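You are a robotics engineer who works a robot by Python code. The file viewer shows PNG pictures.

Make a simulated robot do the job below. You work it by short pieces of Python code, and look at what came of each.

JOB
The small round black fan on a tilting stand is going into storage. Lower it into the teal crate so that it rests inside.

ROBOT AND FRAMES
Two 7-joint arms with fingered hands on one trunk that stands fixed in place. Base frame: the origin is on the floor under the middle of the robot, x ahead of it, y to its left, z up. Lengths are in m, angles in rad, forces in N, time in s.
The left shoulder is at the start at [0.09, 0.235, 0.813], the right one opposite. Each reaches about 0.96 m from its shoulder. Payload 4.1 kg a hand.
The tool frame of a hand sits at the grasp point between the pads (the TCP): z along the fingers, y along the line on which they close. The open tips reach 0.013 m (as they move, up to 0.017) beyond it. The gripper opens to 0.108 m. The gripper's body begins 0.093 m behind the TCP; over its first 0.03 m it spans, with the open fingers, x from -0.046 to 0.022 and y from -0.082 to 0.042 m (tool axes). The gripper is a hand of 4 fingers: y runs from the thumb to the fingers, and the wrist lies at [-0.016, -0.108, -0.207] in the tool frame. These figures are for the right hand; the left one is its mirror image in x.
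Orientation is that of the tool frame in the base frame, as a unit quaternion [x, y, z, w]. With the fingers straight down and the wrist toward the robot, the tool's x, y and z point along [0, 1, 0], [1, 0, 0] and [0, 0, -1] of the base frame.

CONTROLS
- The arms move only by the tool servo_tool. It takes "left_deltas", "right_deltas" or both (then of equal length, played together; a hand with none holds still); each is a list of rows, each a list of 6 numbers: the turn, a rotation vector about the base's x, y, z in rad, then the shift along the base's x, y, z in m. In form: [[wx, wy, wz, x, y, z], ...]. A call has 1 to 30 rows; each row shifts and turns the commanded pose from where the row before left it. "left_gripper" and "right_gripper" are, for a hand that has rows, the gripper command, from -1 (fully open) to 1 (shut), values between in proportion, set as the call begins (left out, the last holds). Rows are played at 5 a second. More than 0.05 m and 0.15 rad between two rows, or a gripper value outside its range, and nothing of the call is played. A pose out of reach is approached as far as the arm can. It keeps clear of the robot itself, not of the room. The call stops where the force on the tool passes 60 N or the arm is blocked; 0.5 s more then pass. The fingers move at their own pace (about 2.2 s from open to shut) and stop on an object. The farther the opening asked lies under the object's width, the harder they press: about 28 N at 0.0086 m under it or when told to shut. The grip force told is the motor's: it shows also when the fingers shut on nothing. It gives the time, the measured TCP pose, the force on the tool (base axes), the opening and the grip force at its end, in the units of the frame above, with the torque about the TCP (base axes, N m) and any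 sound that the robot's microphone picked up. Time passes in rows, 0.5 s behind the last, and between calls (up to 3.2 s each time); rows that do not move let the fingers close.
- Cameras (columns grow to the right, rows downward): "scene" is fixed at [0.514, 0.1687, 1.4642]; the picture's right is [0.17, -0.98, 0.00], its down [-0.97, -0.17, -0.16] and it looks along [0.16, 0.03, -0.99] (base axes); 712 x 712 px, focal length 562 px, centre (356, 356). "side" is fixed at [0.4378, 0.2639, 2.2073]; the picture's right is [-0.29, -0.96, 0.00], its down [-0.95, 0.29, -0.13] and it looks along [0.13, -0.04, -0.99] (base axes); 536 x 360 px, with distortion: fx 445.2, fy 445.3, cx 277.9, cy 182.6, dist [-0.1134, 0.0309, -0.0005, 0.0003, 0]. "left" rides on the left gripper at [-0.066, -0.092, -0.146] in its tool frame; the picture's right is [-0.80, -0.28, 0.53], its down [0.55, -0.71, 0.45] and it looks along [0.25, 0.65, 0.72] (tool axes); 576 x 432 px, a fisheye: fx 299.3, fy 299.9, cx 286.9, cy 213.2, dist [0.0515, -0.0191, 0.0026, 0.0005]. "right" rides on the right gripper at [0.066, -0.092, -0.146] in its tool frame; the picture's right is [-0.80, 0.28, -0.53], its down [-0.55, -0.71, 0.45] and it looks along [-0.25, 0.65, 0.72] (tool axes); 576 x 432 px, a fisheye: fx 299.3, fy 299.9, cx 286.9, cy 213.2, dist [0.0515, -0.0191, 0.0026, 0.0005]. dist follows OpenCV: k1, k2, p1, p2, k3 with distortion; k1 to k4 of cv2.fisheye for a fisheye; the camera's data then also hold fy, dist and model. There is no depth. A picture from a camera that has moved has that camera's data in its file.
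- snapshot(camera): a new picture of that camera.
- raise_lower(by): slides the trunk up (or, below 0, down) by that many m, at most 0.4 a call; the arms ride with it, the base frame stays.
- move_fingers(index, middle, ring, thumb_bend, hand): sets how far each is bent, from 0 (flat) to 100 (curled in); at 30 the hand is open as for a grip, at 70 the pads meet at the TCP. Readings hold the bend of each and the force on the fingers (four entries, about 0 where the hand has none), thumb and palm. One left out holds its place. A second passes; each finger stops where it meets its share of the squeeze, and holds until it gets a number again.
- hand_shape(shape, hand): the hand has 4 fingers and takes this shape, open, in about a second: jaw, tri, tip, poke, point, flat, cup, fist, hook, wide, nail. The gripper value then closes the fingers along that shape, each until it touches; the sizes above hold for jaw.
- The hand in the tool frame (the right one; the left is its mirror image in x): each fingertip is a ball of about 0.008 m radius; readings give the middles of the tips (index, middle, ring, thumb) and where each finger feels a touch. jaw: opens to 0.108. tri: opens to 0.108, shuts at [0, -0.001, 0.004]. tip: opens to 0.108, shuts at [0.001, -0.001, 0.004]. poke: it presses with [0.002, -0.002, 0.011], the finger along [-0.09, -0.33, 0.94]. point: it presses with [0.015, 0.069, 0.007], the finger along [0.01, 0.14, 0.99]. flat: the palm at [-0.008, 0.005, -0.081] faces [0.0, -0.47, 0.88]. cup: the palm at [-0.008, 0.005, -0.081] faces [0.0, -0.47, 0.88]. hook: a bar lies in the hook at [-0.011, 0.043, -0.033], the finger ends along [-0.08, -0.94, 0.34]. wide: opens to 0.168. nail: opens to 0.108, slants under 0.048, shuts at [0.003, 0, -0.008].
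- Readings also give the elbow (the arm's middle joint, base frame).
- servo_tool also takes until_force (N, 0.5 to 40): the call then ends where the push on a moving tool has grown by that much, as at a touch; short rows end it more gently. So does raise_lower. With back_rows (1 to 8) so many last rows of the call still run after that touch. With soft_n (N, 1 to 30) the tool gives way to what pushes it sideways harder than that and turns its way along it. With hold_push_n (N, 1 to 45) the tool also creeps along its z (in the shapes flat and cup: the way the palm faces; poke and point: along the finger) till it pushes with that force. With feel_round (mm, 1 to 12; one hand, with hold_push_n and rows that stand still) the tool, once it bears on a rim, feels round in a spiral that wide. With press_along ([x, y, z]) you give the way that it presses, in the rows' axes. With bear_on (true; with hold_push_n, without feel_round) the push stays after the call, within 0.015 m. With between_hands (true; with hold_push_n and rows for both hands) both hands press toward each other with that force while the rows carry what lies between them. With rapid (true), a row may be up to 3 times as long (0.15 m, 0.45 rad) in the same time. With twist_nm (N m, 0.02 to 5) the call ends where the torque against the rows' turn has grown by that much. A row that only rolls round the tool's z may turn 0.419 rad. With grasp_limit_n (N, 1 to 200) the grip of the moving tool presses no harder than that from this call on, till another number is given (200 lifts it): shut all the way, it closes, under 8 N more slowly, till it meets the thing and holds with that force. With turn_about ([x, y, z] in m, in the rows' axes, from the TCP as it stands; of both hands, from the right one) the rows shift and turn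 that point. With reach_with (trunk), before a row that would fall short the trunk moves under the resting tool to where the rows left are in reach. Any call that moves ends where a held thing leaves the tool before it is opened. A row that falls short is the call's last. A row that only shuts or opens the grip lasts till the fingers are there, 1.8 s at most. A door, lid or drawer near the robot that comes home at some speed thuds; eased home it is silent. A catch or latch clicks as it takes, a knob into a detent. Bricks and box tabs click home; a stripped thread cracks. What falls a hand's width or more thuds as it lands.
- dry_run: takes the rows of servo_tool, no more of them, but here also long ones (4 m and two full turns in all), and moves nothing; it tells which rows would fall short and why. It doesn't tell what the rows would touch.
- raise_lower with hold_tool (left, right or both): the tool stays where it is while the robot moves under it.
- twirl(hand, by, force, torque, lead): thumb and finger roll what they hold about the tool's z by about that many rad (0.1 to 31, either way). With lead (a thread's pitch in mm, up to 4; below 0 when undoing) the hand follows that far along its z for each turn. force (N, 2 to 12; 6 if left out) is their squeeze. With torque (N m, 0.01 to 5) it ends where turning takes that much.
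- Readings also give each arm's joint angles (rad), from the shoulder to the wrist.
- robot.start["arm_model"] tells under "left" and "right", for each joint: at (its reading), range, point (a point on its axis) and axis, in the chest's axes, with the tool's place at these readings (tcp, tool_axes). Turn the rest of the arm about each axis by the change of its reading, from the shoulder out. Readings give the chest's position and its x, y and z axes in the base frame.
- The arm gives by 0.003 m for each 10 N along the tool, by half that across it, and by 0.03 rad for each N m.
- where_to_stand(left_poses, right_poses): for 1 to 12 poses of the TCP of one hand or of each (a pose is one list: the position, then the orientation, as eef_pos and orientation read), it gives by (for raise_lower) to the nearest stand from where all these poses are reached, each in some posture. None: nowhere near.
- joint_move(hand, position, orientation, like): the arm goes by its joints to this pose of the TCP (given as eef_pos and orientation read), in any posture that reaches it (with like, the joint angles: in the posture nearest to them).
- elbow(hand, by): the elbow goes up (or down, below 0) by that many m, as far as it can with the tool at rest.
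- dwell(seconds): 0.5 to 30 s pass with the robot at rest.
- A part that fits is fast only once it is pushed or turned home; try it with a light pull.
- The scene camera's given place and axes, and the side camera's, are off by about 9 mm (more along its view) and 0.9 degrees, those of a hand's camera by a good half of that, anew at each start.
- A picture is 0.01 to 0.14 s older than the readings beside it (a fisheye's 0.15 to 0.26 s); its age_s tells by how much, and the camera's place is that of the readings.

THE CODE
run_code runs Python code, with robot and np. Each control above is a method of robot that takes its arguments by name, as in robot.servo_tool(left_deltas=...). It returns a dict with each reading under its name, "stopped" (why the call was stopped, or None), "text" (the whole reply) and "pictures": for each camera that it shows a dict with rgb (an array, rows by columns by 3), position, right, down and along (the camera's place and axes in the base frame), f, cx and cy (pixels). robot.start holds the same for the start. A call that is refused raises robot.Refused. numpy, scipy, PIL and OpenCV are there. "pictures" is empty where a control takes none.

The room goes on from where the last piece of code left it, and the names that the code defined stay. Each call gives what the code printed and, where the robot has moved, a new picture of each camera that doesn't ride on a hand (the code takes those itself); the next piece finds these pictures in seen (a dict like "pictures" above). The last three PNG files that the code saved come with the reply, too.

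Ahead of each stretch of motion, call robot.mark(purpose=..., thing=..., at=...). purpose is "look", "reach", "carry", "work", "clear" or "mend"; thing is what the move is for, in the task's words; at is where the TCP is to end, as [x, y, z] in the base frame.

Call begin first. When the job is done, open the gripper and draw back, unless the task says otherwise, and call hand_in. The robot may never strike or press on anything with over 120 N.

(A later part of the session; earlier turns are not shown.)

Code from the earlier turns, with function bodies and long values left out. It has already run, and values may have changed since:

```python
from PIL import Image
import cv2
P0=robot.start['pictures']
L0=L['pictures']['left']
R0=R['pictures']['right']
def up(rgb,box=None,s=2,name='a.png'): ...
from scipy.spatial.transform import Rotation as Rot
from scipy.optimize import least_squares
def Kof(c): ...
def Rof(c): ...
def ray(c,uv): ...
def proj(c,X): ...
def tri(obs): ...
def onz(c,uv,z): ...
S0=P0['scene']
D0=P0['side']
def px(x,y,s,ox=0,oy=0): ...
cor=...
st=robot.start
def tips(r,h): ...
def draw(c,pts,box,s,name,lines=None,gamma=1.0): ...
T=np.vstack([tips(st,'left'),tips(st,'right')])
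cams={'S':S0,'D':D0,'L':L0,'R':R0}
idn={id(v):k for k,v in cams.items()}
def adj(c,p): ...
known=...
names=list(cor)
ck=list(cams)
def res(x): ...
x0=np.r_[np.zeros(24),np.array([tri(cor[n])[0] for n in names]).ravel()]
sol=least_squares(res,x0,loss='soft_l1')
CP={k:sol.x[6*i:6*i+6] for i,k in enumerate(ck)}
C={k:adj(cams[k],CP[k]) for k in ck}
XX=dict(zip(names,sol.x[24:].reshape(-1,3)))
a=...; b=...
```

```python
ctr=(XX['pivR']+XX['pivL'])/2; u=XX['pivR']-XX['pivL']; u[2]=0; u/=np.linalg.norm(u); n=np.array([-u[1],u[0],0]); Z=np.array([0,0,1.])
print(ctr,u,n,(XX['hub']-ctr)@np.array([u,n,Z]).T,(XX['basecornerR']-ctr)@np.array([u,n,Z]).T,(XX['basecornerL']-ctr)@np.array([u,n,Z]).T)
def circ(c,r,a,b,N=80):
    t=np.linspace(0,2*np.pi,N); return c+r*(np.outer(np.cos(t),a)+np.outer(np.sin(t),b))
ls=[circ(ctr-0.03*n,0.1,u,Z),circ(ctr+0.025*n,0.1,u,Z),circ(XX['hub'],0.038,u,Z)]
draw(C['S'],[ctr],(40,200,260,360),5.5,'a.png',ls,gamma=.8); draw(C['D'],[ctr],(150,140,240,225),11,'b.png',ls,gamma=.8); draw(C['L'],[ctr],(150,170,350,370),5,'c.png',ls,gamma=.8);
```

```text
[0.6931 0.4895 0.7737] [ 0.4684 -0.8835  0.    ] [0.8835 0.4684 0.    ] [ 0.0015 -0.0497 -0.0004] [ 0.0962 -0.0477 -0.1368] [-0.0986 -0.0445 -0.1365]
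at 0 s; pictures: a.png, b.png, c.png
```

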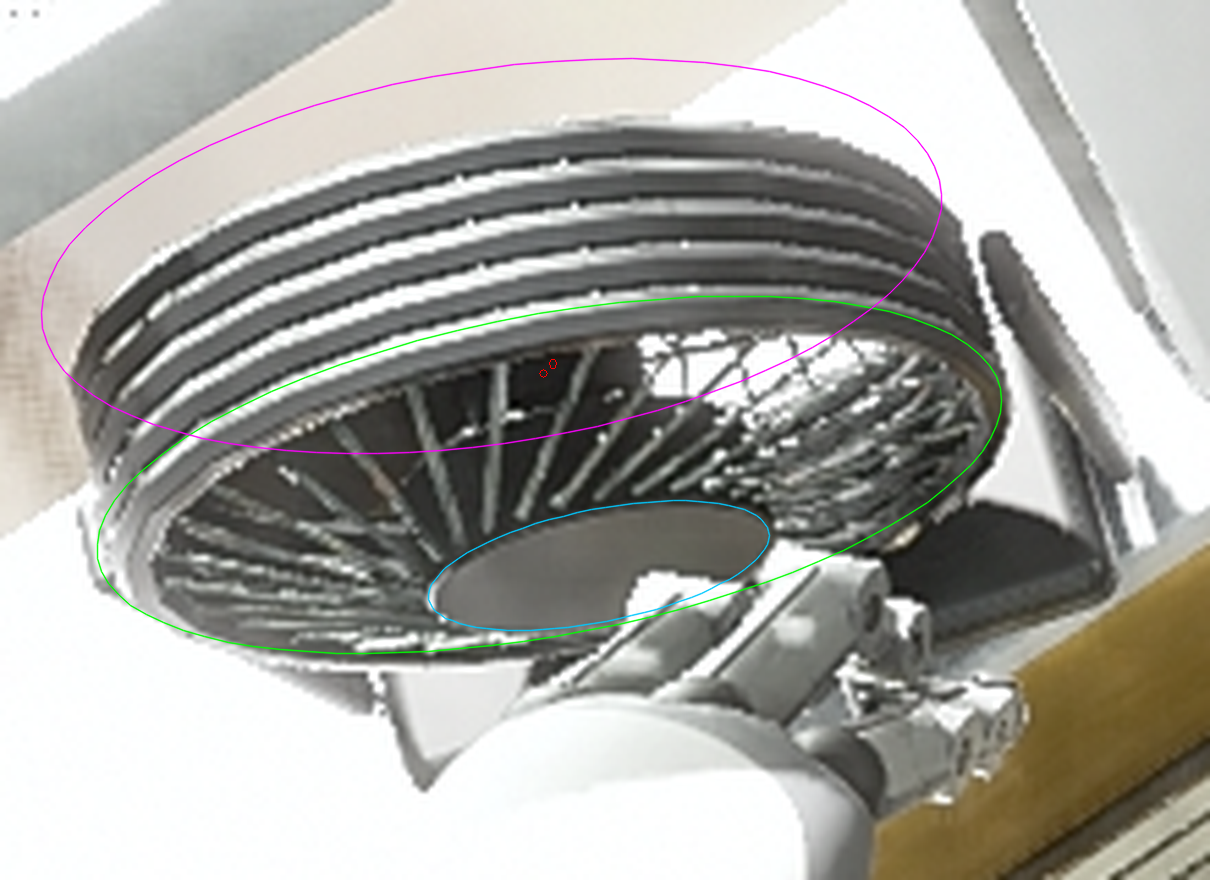

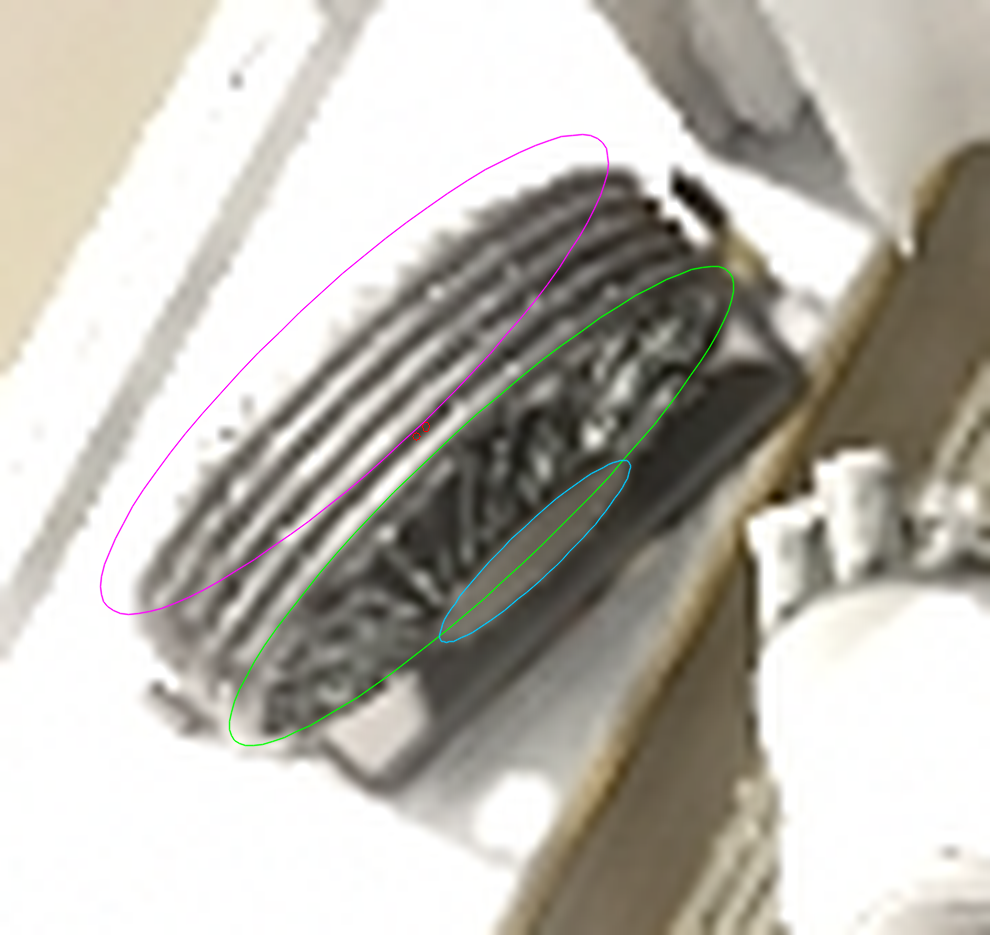

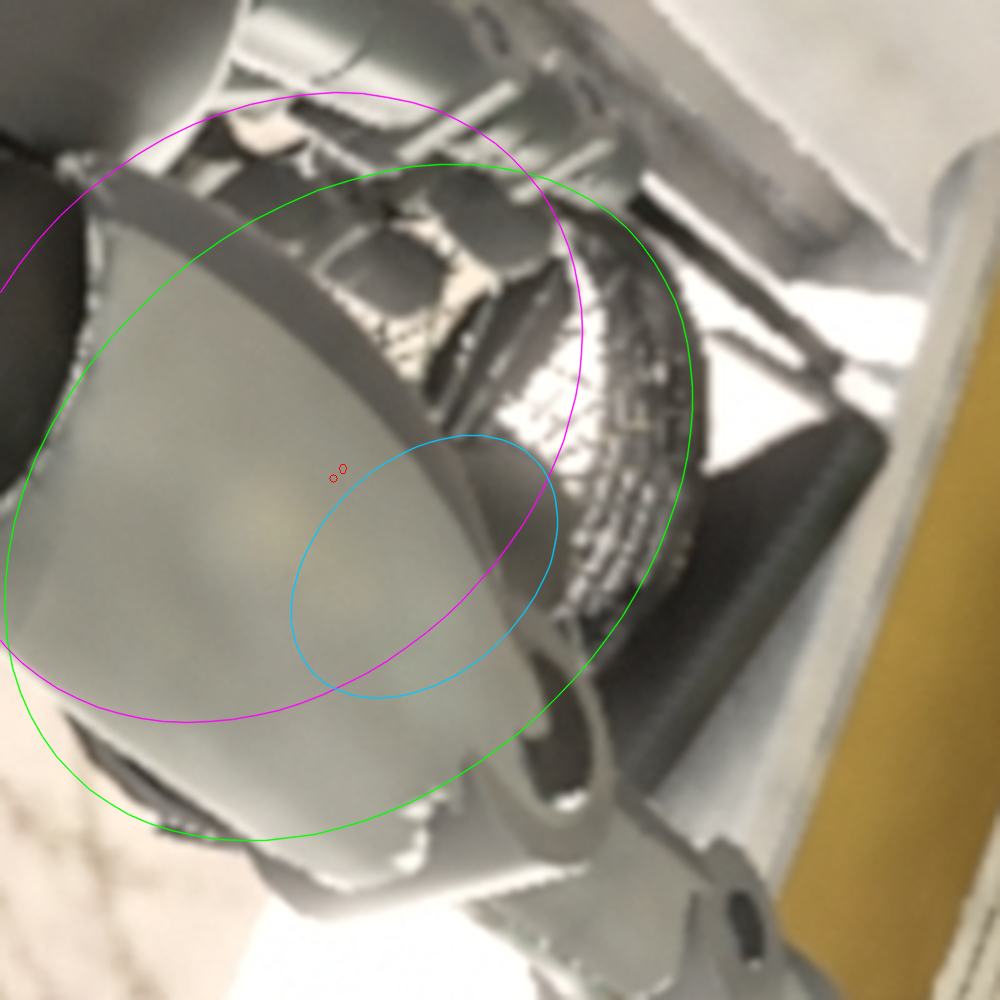

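```python
draw(C['S'],None,(0,0,360,330),3.2,'a.png',gamma=2.0); draw(C['D'],None,(60,30,300,260),4.6,'b.png',gamma=2.0); draw(C['L'],None,(0,0,420,432),2.5,'c.png',gamma=1.5);
```

```text
at 0 s; pictures: a.png, b.png, c.png
```

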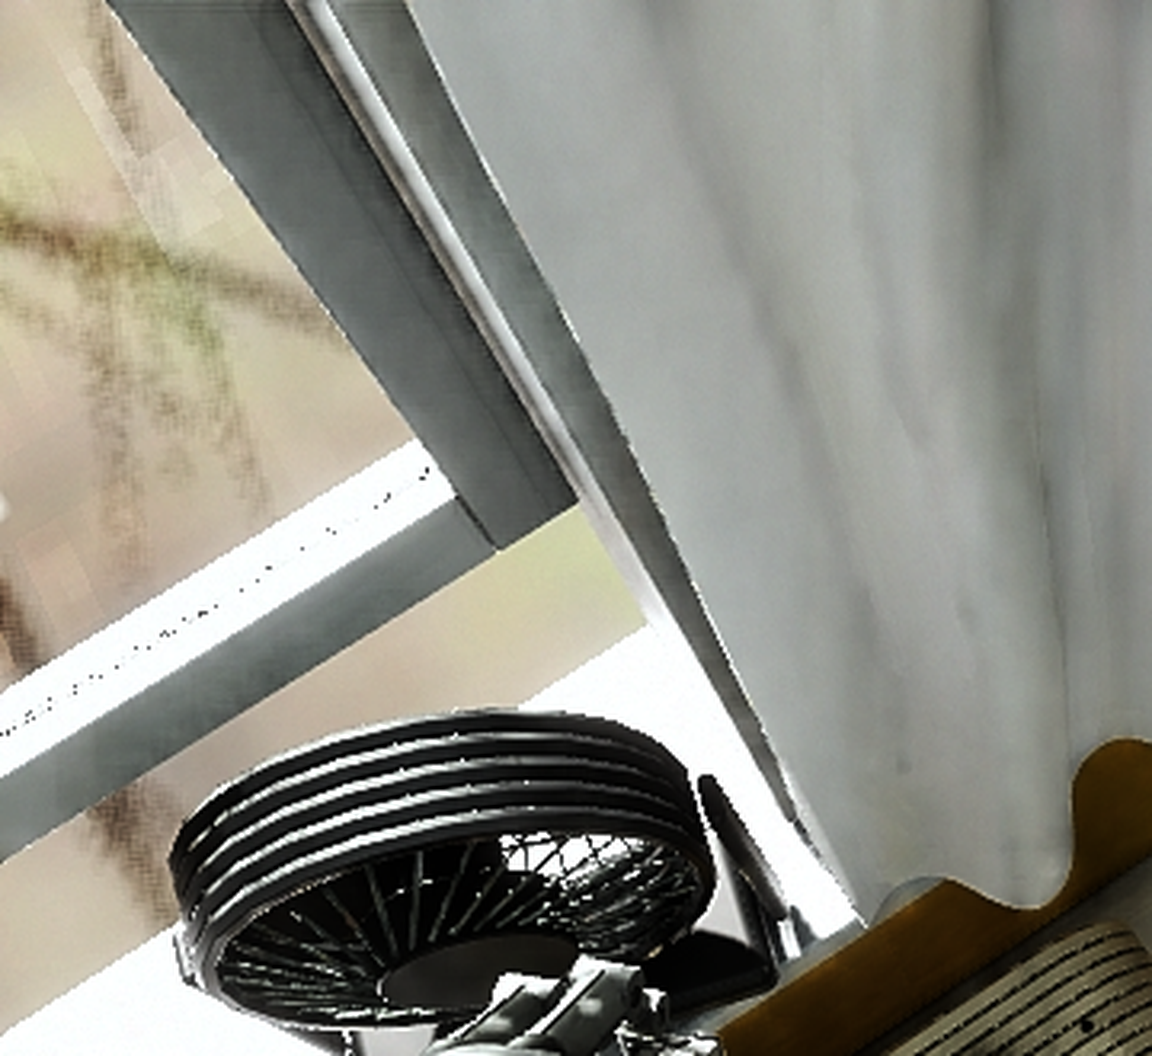

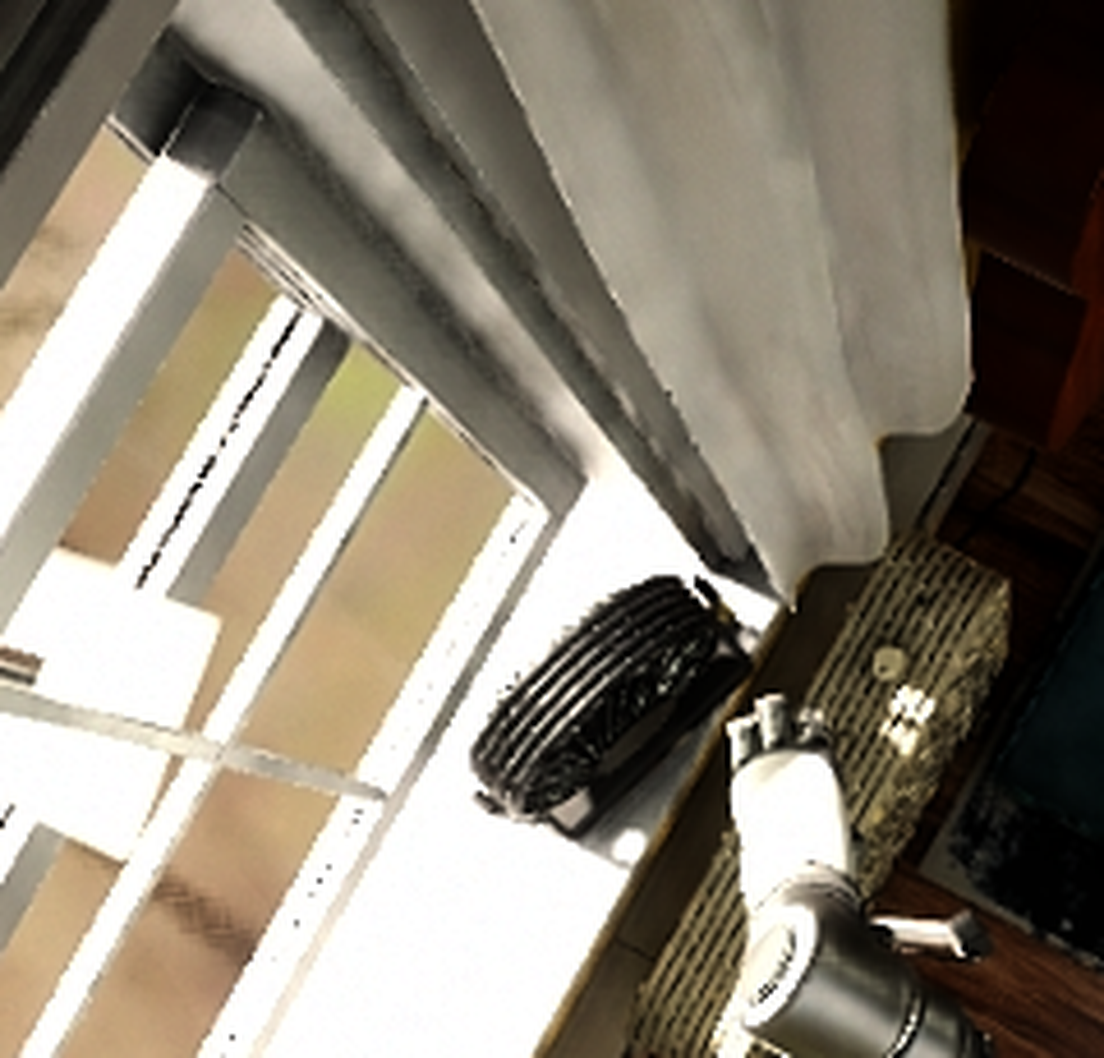

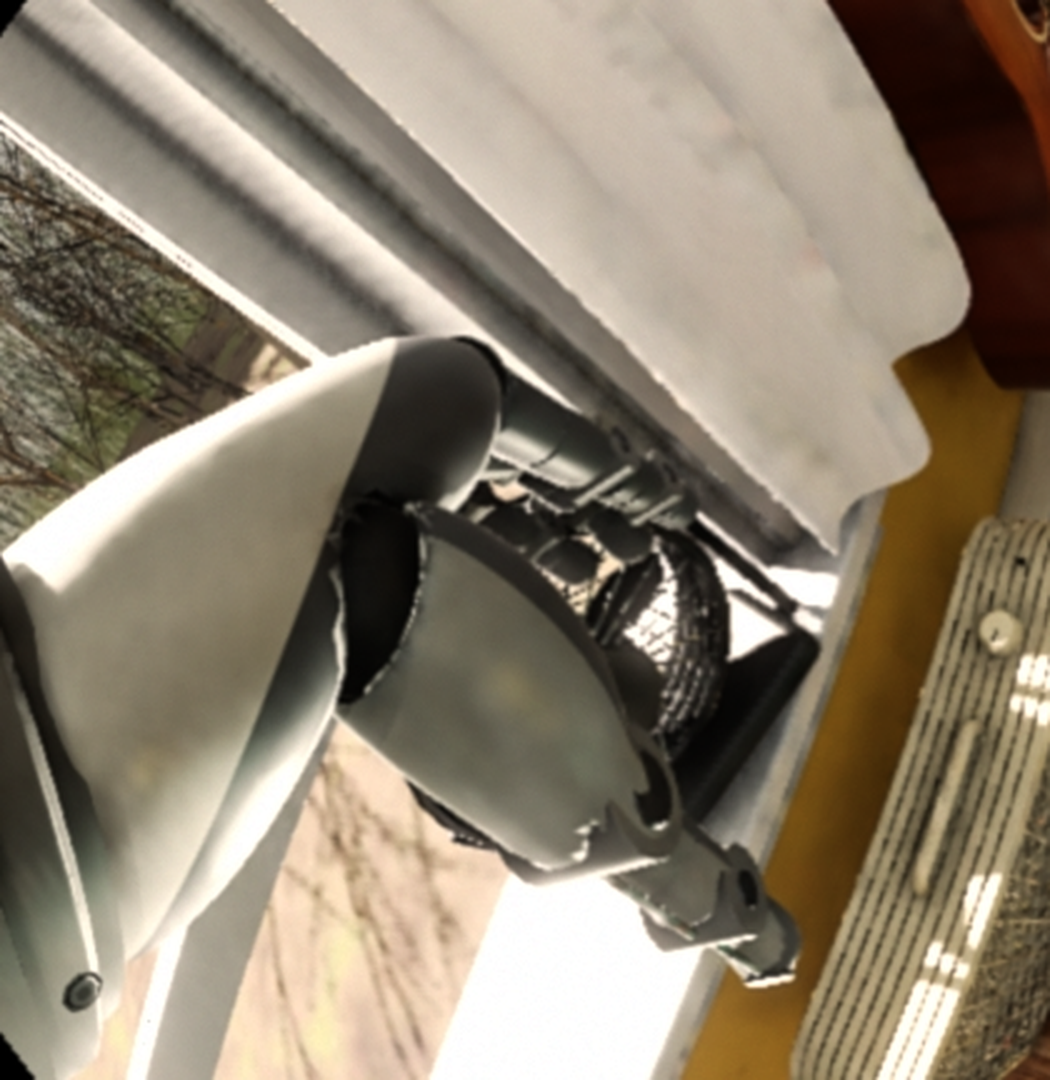

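```python
w=np.array([1,1,0])/2**.5; a_=np.array([1,-1,0])/2**.5   # w: into the wall, a_: along the wall to the right
def rep(nm,obs):
    X,e=tri(obs); print(nm,X,'w %.3f a %.3f'%(X@w,X@a_),e); return X
s_=lambda x,y:(C['S'],px(x,y,3.2)); d_=lambda x,y:(C['D'],px(x,y,4.6,60,30)); l_=lambda x,y:(C['L'],px(x,y,2.5)); r_=lambda x,y:(C['R'],px(x,y,2))
rep('sash top inner',[s_(456,497),d_(546,513)]); rep('sash bottom',[s_(498,550),d_(560,528)])
rep('curtain tip',[s_(866,926),d_(793,608),l_(836,552)])
rep('curtain fold',[s_(1050,900),d_(880,555),l_(925,462)])
rep('curtain end',[(C['S'],np.array([403.,230])),d_(962,412),l_(965,312),r_(238,196)])
print('fan',ctr@w,ctr@a_,'basecornerR',XX['basecornerR']@w,XX['basecornerR']@a_,'knob',XX['knob']@w,XX['knob']@a_)
for k in 'ABCD': print(k,XX[k]@w,XX[k]@a_)
for uv in [(720,1030),(866,926)]: X=onz(*s_(*uv),0.632); print('sill edge',X,X@w,X@a_)
for uv in [(0,1030),(645,628)]: X=onz(*s_(*uv),0.632); print('sill outer edge',X,X@w,X@a_)
# box fan top corners
for uv in [(383,331),(345,287),(170,487)]: X=onz(C['S'],np.array(uv,float),0.515); print('boxfan',X,X@w,X@a_)
X=rep('guitar corner',[(C['S'],np.array([430.,285])),(C['L'],px(888,308,2)),r_(243,362)])
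# curtain edge along its height
for z in [0.7,0.8,0.9,1.0]:
    pass
for uv in [(410,0),(580,350),(720,640)]:
    o,d=ray(*s_(*uv)); 
    best=None
    for t in np.linspace(.3,1.3,500):
        X=o+t*d; p=proj(C['L'],X)[0]*2.5
        pl=np.array([(268,0),(420,145),(570,295),(700,420),(836,552)],float)
        dd=min(np.linalg.norm(p-(pl[i]+np.clip((p-pl[i])@(pl[i+1]-pl[i])/np.sum((pl[i+1]-pl[i])**2),0,1)*(pl[i+1]-pl[i]))) for i in range(4))
        if best is None or dd<best[0]: best=(dd,X)
    print('curtain edge',best,best[1]@w,best[1]@a_)
def quat(yaw,pitch=0):
    R0_=np.array([[0,1,0],[1,0,0],[0,0,-1.]]).T
    return (Rot.from_euler('z',yaw,degrees=True)*Rot.from_euler('y',pitch,degrees=True)*Rot.from_matrix(R0_)).as_quat()
G=ctr-0.011*n+Z*0.06; print('G',G)
cc=(XX['A']+XX['B']+XX['C']+XX['D'])/4; print(cc)
for yaw in [45,28,10,0,-20,-45]:
    r=robot.where_to_stand(left_poses=[list(np.r_[cc[:2],0.21,quat(yaw)])]); print(yaw,r['text'] if isinstance(r,dict) else r)
r=robot.where_to_stand(left_poses=[list(np.r_[G,quat(28)]),list(np.r_[G+Z*.08,quat(28)])]); print(r)
```

```text
sash top inner [0.7956 0.469  0.8787] w 0.894 a 0.231 [array([-0.1,  0.1]), array([ 0., -0.])]
sash bottom [0.7938 0.4675 0.8422] w 0.892 a 0.231 [array([-0.8,  1. ]), array([ 0.1, -0.5])]
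curtain tip [0.7242 0.3389 0.669 ] w 0.752 a 0.272 [array([-0. , -1.4]), array([0.2, 0.4]), array([0.1, 0.2])]
curtain fold [0.7504 0.2621 0.6591] w 0.716 a 0.345 [array([-2.6,  0.7]), array([ 0.4, -0.8]), array([ 0.9, -0.2])]
curtain end [0.8506 0.1675 0.6527] w 0.720 a 0.483 [array([-4.5,  1.1]), array([ 0.2, -3.1]), array([ 2.5, -3.9]), array([-6.2,  3.3])]
fan 0.8361724084754842 0.1439485814054282 basecornerR 0.762315985635121 0.2219425855523573 knob 0.683872218298836 0.28276912212829586
A 0.5803544904794707 0.27088216687572686
B 0.5812122838432571 0.6665146164663786
C 0.31976376827389436 0.6670647734268961
D 0.3148513504693483 0.2713824134393541
sill edge [0.6693 0.4044 0.632 ] 0.7592239749091456 0.18736242869046676
sill edge [0.7318 0.3462 0.632 ] 0.7622983053361196 0.27267110806920486
sill outer edge [0.6088 0.7427 0.632 ] 0.9556370551664819 -0.09468101098282534
sill outer edge [0.8623 0.4849 0.632 ] 0.9526136408178372 0.2668341784669042
boxfan [0.7231 0.1634 0.515 ] 0.6268425239263706 0.39574482125989574
boxfan [0.7891 0.2424 0.515 ] 0.7293988858710562 0.3865866141887661
boxfan [0.4009 0.4658 0.515 ] 0.6128432198640037 -0.045912431409168585
guitar corner [0.8121 0.0978 0.5291] w 0.643 a 0.505 [array([-0.5,  1.2]), array([-1.2, -0.9]), array([0.4, 0.9])]
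curtain edge (np.float64(104.77156660788492), array([0.82  , 0.4055, 1.0865])) 0.8665307031062442 0.29312943978042283
curtain edge (np.float64(25.33331529590742), array([0.7483, 0.3527, 1.0674])) 0.7785256070350437 0.27971497358613506
curtain edge (np.float64(0.4701949298115125), array([0.7313, 0.3429, 0.9463])) 0.7595826106729358 0.27461449029206997
G [0.6833 0.4843 0.8337]
[ 0.6491 -0.0141  0.1199]
45 by: -0.3
28 by: -0.2
10 by: -0.2
0 by: -0.1
-20 by: -0.1
-45 by: -0.2
{'stopped': None, 'text': 'by: 0.1', 'by': 0.1, 'pictures': {}}
at 0 s; pictures: scene, side
```

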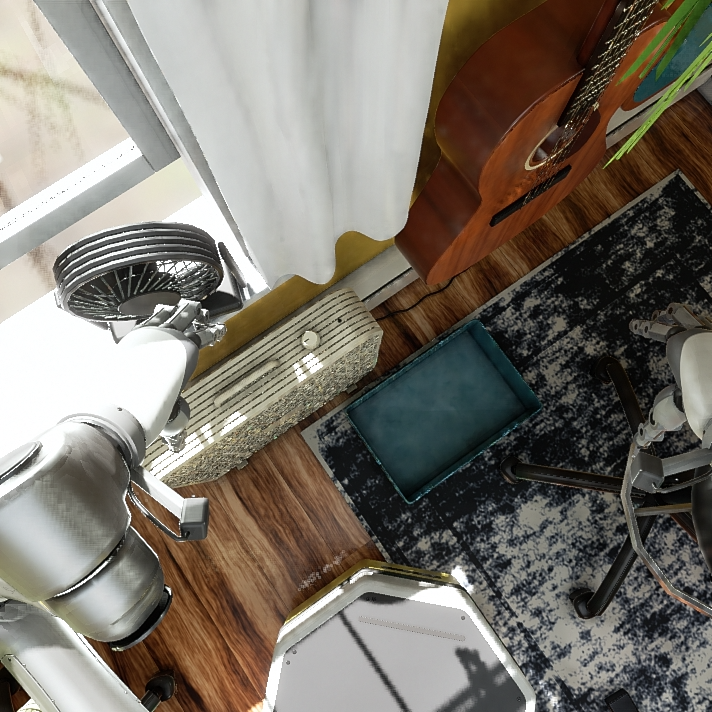

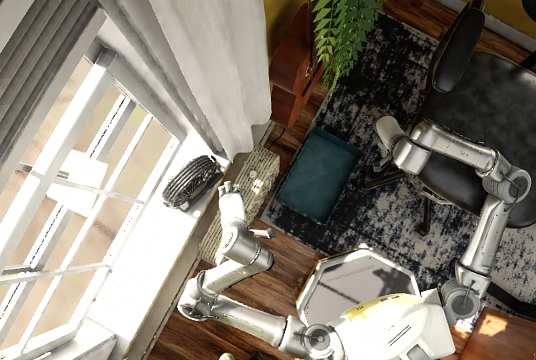

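```python
RR=Rot.from_quat(st['right_orientation']).as_matrix(); PR=np.array(st['right_eef_pos']); RL=Rot.from_quat(st['left_orientation']).as_matrix(); PL=np.array(st['left_eef_pos'])
for nm,s,r in [('iPIP',(282,243),(332,157)),('iDIP',(230,237),(265,210)),('tMP',(312,692),(292,625)),('tIP',(257,757),(163,770))]:
    X,e=tri([(C['S'],px(*s,5,590,280)),(C['R'],px(*r,3.5,230,120))]); print(nm,(X-PR)@RR,e)
for nm,uv,h in [('mPIP R',px(402,152,5,590,280),'R'),('mDIP R',px(325,178,5,590,280),'R'),('mPIP L',px(390,157,5,120,280),'L'),('mDIP L',px(437,178,5,120,280),'L')]:
    o,d=ray(C['S'],uv); Rm,Pm=(RR,PR) if h=='R' else (RL,PL); o=(o-Pm)@Rm; d=d@Rm
    print(nm,[o+d*(z-o[2])/d[2] for z in (-0.05,-0.04,-0.03,-0.02)])
# sash lines
def fitline(obs):
    def r(p):
        out=[]
        for c,uv in obs:
            Xs=p[0]*w+p[1]*Z+np.outer(np.linspace(-.5,.4,901),a_+p[2]*w); out.append(np.min(np.linalg.norm(proj(c,Xs)-uv,axis=1)))
        return out
    def r2(p):
        out=[]
        for c,uv in obs:
            o,d=ray(c,uv); dl=a_+p[2]*w; m=np.cross(dl,d); m/=np.linalg.norm(m); X=p[0]*w+p[1]*Z+0.14*a_; out.append((X-o)@m/np.linalg.norm(X-o)*c['f'])
        return out
    s=least_squares(r2,[.89,.86,0]); return s.x,s.fun
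print('top inner',fitline([s_(456,497),s_(0,777),d_(546,513),d_(388,780),l_(187,925),l_(141,1075)]))
print('bottom',fitline([s_(498,550),s_(0,862),d_(560,528),d_(402,800),l_(297,795),l_(206,1075)]))
print('glass',fitline([s_(430,468),s_(5,735),d_(517,535),d_(360,815)]))
# fan rings
f_=lambda x,y:(C['S'],px(x,y,5.5,40,200)); g_=lambda x,y:(C['D'],px(x,y,11,150,140)); h_=lambda x,y:(C['L'],px(x,y,5,150,170))
front=[f_(*p) for p in [(160,580),(170,530),(260,455),(410,385),(590,345),(740,332),(880,340),(960,375),(980,420)]]+[g_(*p) for p in [(262,710),(300,630),(380,530),(460,445),(560,360),(660,300),(705,300)]]
fout=[f_(*p) for p in [(150,612),(250,654),(400,668),(520,662),(905,555),(970,500),(1005,440)]]+[h_(*p) for p in [(640,235),(690,310),(708,400),(704,480),(690,570),(620,650),(70,720),(150,815),(220,845)]]
back=[f_(*p) for p in [(75,370),(110,308),(200,233),(320,178),(450,138),(600,118),(720,122),(850,152),(940,210)]]+[g_(*p) for p in [(137,600),(170,520),(260,410),(340,325),(440,245),(540,185),(600,168)]]
def fr(p):
    c=p[:3]; Rm=Rot.from_euler('zy',[0,p[4]]).as_matrix(); Rm=Rot.from_euler('z',p[3]).as_matrix()@Rm; nn,uu,zz=Rm[:,0],-Rm[:,1],Rm[:,2]; return c,nn,uu,zz
def rf(p):
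    c,nn,uu,zz=fr(p); out=[]
    for obs,off,r in [(front,-p[5],p[6]-p[7]),(fout,-p[5]+0.002,p[6]),(back,p[5]-0.002,p[6])]:
        cc_=circ(c+off*nn,r,uu,zz,1500)
        for cam,uv in obs:
            q=proj(cam,cc_); i=np.argmin(np.linalg.norm(q-uv,axis=1)); t=q[(i+1)%1499]-q[i-1 if i else 1498]; t/=np.linalg.norm(t); out.append(t[0]*(q[i]-uv)[1]-t[1]*(q[i]-uv)[0])
    return np.array(out)
s=least_squares(rf,np.r_[ctr-0.011*n,np.radians(28),0,0.024,0.1,0.007],x_scale=[.01]*3+[.1,.1,.01,.01,.01],loss='soft_l1',diff_step=1e-4); print(s.x,np.degrees(s.x[3:5]),s.fun.round(1))
FP=s.x; fc,fn,fu,fz=fr(FP); print(fc@w,fc@a_,(XX['hub']-fc)@np.array([fu,fn,fz]).T)
ls=[circ(fc-FP[5]*fn,FP[6]-FP[7],fu,fz),circ(fc+(FP[5]-.002)*fn,FP[6],fu,fz),circ(fc-(FP[5]-.002)*fn,FP[6],fu,fz)]
draw(C['S'],[fc],(40,200,260,360),5.5,'a.png',ls,gamma=.8); draw(C['D'],[fc],(150,140,240,225),11,'b.png',None,gamma=4);
```

```text
iPIP [ 0.0182  0.0485 -0.0398] [array([-0.5,  0. ]), array([0.7, 0.2])]
iDIP [ 0.017   0.0556 -0.0144] [array([-0.4,  0. ]), array([0.6, 0.1])]
tMP [ 0.0102 -0.0431 -0.0527] [array([-0.3, -0.1]), array([0.8, 0.4])]
tIP [ 0.0025 -0.0532 -0.0175] [array([-0.4, -0.1]), array([0.8, 0.3])]
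mPIP R [array([ 0.0006,  0.0683, -0.05  ]), array([-0.0045,  0.0718, -0.04  ]), array([-0.0097,  0.0753, -0.03  ]), array([-0.0148,  0.0788, -0.02  ])]
mDIP R [array([ 0.0153,  0.0602, -0.05  ]), array([ 0.0104,  0.0636, -0.04  ]), array([ 0.0055,  0.0669, -0.03  ]), array([ 0.0007,  0.0703, -0.02  ])]
mPIP L [array([-0.0005,  0.0674, -0.05  ]), array([ 0.0029,  0.0694, -0.04  ]), array([ 0.0062,  0.0713, -0.03  ]), array([ 0.0095,  0.0733, -0.02  ])]
mDIP L [array([-0.0103,  0.0649, -0.05  ]), array([-0.0071,  0.0669, -0.04  ]), array([-0.004 ,  0.0688, -0.03  ]), array([-0.0008,  0.0707, -0.02  ])]
top inner (array([ 0.8928,  0.8822, -0.0129]), array([-0.127 ,  0.9158, -0.4625, -0.8683,  0.4923, -0.824 ]))
bottom (array([0.8885, 0.8488, 0.0004]), array([ 0.308 ,  0.5324, -0.2854, -1.0849, -0.7484,  0.3983]))
glass (array([0.9005, 0.8894, 0.008 ]), array([-0.0777,  0.0777,  0.1288, -0.1288]))
[0.686  0.4862 0.7622 0.4945 0.0212 0.0245 0.0993 0.0063] [28.3345  1.2145] [-0.1 -0.1  0.7  0.1  0.4  0.2 -1.  -1.   0.7  0.  -0.  -0.  -0.3 -0.5 -0.4  0.7  0.1  0.6  0.5  0.1 -2.2 -1.2 -0.1 -1.2  0.1  0.9  0.6 -2.3  1.8  0.6 -0.1
 -0.5 -1.3  0.3  0.2  0.2 -0.5 -0.5  0.   0.9  0.8 -0.  -0.3 -0.  -0.3 -0.1 -0.   0.1]
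0.828872763111374 0.14125808523264552 [ 0.0017 -0.0422  0.0102]
at 0 s; pictures: a.png, b.png
```

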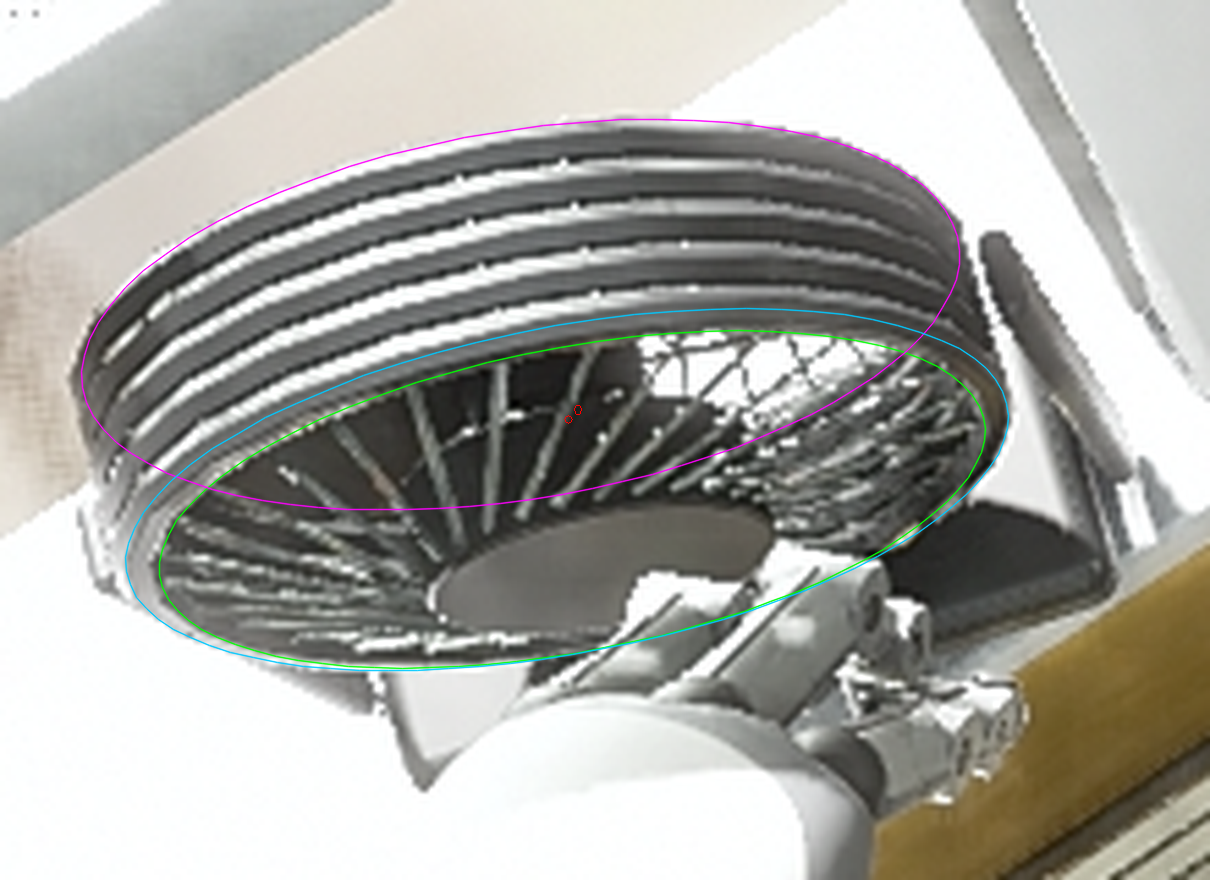

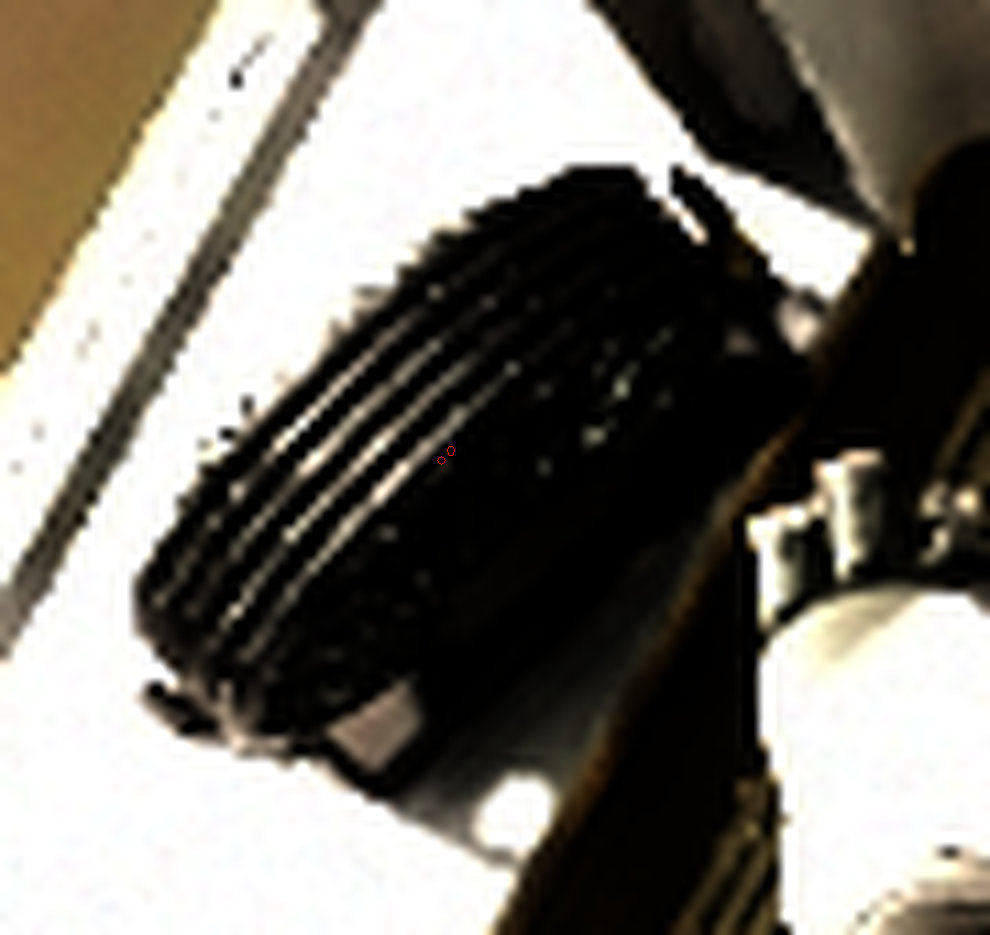

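```python
from scipy.interpolate import CubicSpline, PchipInterpolator
def rows_through(P,Q,step=0.03,astep=0.09,N=None,ease=True):
    """smooth rows through positions P and quaternions Q (first = present pose)"""
    P=np.array(P,float); Rs=Rot.from_quat(np.array(Q,float)); rv=(Rs*Rs[0].inv()).as_rotvec()
    seg=np.maximum(np.linalg.norm(np.diff(P,axis=0),axis=1)/step,np.array([(Rs[i+1]*Rs[i].inv()).magnitude() for i in range(len(P)-1)])/astep)
    s=np.r_[0,np.cumsum(np.maximum(seg,1e-3))]
    if N is None: N=int(np.ceil(s[-1]*(1.25 if ease else 1)))
    t=np.linspace(0,1,N+1)
    if ease:
        tm=(t[1:]+t[:-1])/2; v=np.clip(np.minimum(tm,1-tm)/0.2,0.25,1); t=np.r_[0,np.cumsum(v)]/v.sum()
    pp=PchipInterpolator(s,P)(t*s[-1]); rr=Rot.from_rotvec(PchipInterpolator(s,rv)(t*s[-1]))*Rs[0]
    rows=[list(np.r_[(rr[i+1]*rr[i].inv()).as_rotvec(),pp[i+1]-pp[i]].astype(float)) for i in range(N)]
    return rows,pp,rr
qg=quat(28.5,-10); Rg=Rot.from_quat(qg).as_matrix(); print(Rg.T)
fn0=np.array([np.cos(np.radians(28.3)),np.sin(np.radians(28.3)),0]); fu0=np.array([fn0[1],-fn0[0],0])
FC=np.array([0.686,0.486,0.765])
G=FC-0.006*fn0+0.009*fu0; G[2]=0.836
PRE=G-0.062*Rg[:,2]; print('G',G,'PRE',PRE,G@w)
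for nm,p in [('tip',[.0097,.051,.004]),('DIPout',[.0097,.067,-.02]),('PIPout',[.0097,.076,-.047]),('ringtip',[.028,.051,0]),('thumb',[.005,-.051,.002]),('cam',[-.066,-.092,-.146]),('wrist',[.016,-.108,-.207])]:
    X=G+Rg@np.array(p); print(nm,X,'w %.3f a %.3f n %.3f u %.3f'%(X@w,X@a_,(X-FC)@fn0,(X-FC)@fu0))
rows,pp,rr=rows_through([PL,PRE-0.07*fn0+Z*0.012,PRE,G],[st['left_orientation'],quat(24,-9),qg,qg])
r=robot.dry_run(left_deltas=rows); print(len(rows),r['text'])
# surroundings
rep('leaf',[(C['S'],np.array([606.,165])),(C['D'],px(825,243,2.5))])
for nm,uv,zs in [('seat near',(1030,400),(.45,.5)),('seat',(1200,530),(.45,.5)),('seat',(1300,565),(.45,.5)),('far arm',(1105,220),(.62,.7)),('black band',(1230,725),(0.1,.4,.65)),('black band',(1335,770),(0.1,.4,.65)),('wood corner',(1212,770),(.3,.5,.75)),('wood',(1150,895),(.3,.5,.75))]:
    print(nm,[onz(C['D'],px(*uv,2.5),z) for z in zs])
draw(C['D'],None,(380,0,536,360),3.2,'a.png',gamma=.55); draw(C['S'],None,(480,300,712,712),2.6,'b.png',gamma=.55);
```

```text
[[-0.4772  0.8788  0.    ]
 [ 0.8655  0.4699  0.1736]
 [ 0.1526  0.0829 -0.9848]]
G [0.685  0.4752 0.836 ] PRE [0.6755 0.4701 0.8971] 0.8203959679029144
tip [0.7251 0.5081 0.8409] w 0.872 a 0.153 n 0.045 u -0.001
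DIPout [0.7353 0.5136 0.8673] w 0.883 a 0.157 n 0.056 u -0.001
PIPout [0.739  0.5156 0.8955] w 0.887 a 0.158 n 0.061 u -0.001
ringtip [0.7158 0.5238 0.8449] w 0.877 a 0.136 n 0.044 u -0.019
thumb [0.6388 0.4558 0.8252] w 0.774 a 0.129 n -0.056 u 0.004
cam [0.6146 0.3619 0.9638] w 0.690 a 0.179 n -0.122 u 0.075
wrist [0.5523 0.4214 1.0211] w 0.688 a 0.093 n -0.148 u -0.007
12 every row is in reach
left fingertips at the last pose, as now bent (base frame): [[0.744, 0.495, 0.842], [0.736, 0.512, 0.842], [0.726, 0.528, 0.846], [0.63, 0.452, 0.823]]
leaf [0.7342 0.0341 1.1071] w 0.543 a 0.495 [array([3. , 1.7]), array([-0.9, -0.1])]
seat near [array([ 0.5673, -0.3467,  0.45  ]), array([ 0.5636, -0.3293,  0.5   ])]
seat [array([ 0.2854, -0.5486,  0.45  ]), array([ 0.2897, -0.5255,  0.5   ])]
seat [array([ 0.1811, -0.693 ,  0.45  ]), array([ 0.1884, -0.6658,  0.5   ])]
far arm [array([ 0.7815, -0.4893,  0.62  ]), array([ 0.764 , -0.4514,  0.7   ])]
black band [array([-0.1162, -0.646 ,  0.1   ]), array([-0.0376, -0.5165,  0.4   ]), array([ 0.0278, -0.4086,  0.65  ])]
black band [array([-0.265 , -0.8217,  0.1   ]), array([-0.1653, -0.6672,  0.4   ]), array([-0.0821, -0.5384,  0.65  ])]
wood corner [array([-0.1268, -0.5042,  0.3   ]), array([-0.0678, -0.4237,  0.5   ]), array([ 0.0059, -0.323 ,  0.75  ])]
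wood [array([-0.2942, -0.3335,  0.3   ]), array([-0.2177, -0.2709,  0.5   ]), array([-0.122 , -0.1926,  0.75  ])]
at 0 s; pictures: scene, side, a.png, b.png
```

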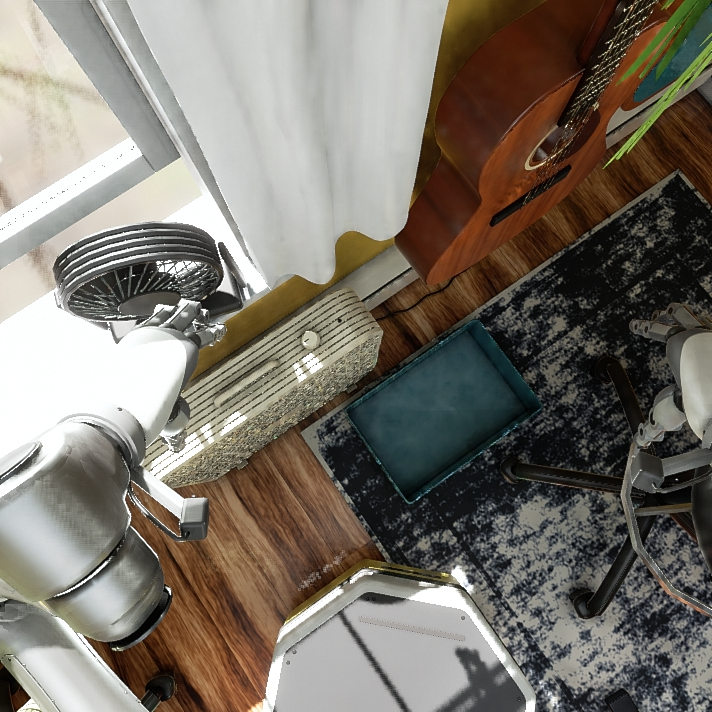

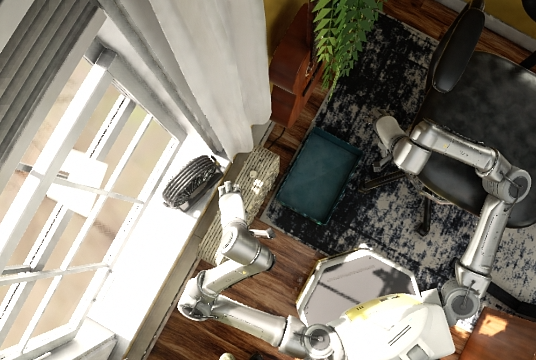

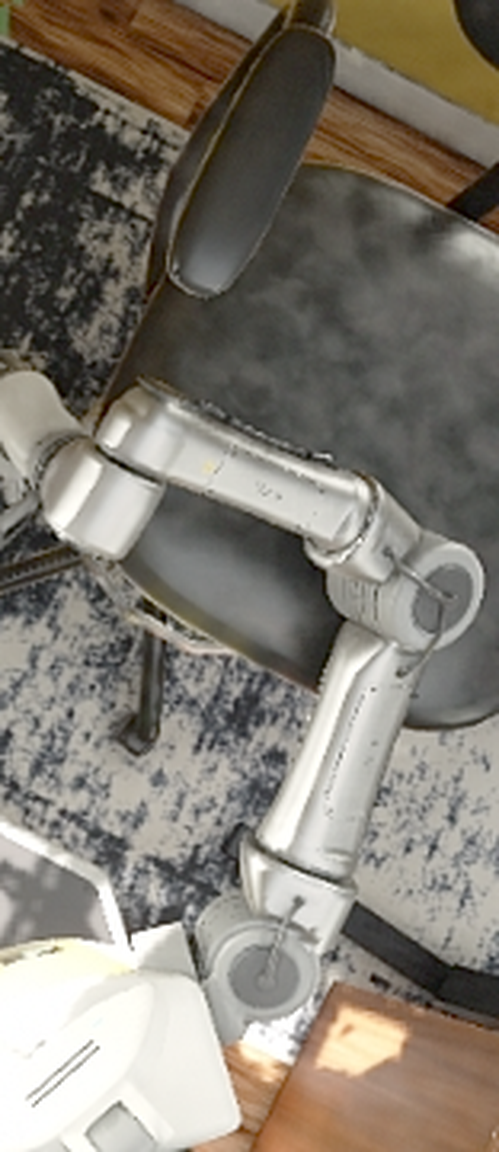

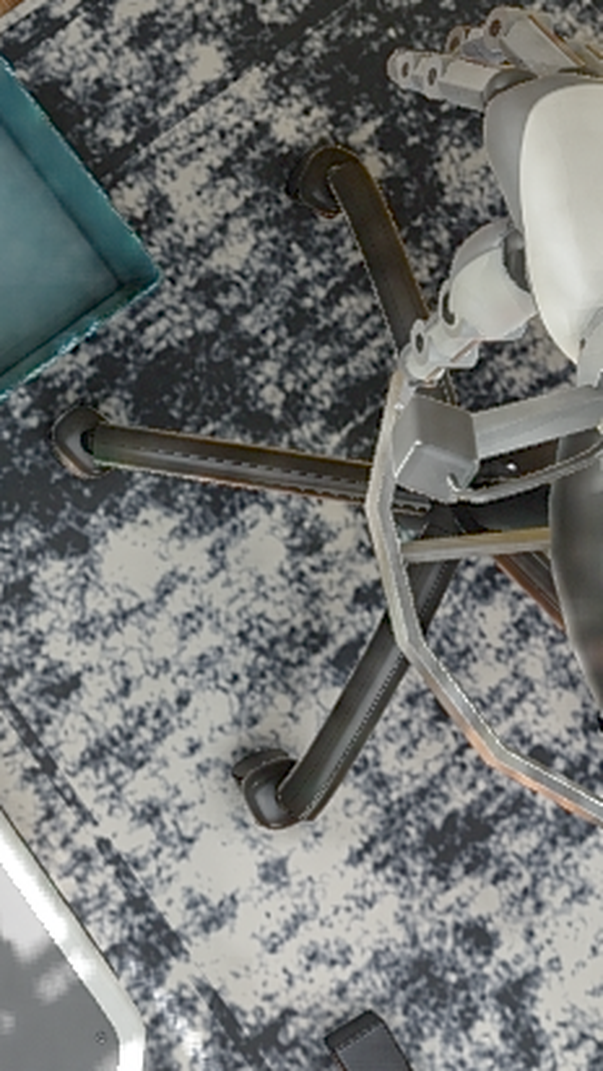

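```python
print(r.keys())
hubc=onz(C['S'],np.array([649.,498]),0.12); print('chair column',hubc)
sd=[(1080,222),(1050,280),(1030,330),(1022,385),(1060,450),(1130,500),(1200,535),(1290,568),(1190,130),(1270,145),(1335,185)]
import matplotlib
```

```text
dict_keys(['stopped', 'text', 'every row is in reach', 'left fingertips at the last pose, as now bent (base frame)', 'pictures'])
chair column [ 0.5275 -0.5163  0.12  ]
Traceback (most recent call last):
  File "code11", line 5, in <module>
    import matplotlib
ModuleNotFoundError: No module named 'matplotlib'
at 0 s; pictures: none, as the robot has not moved
```

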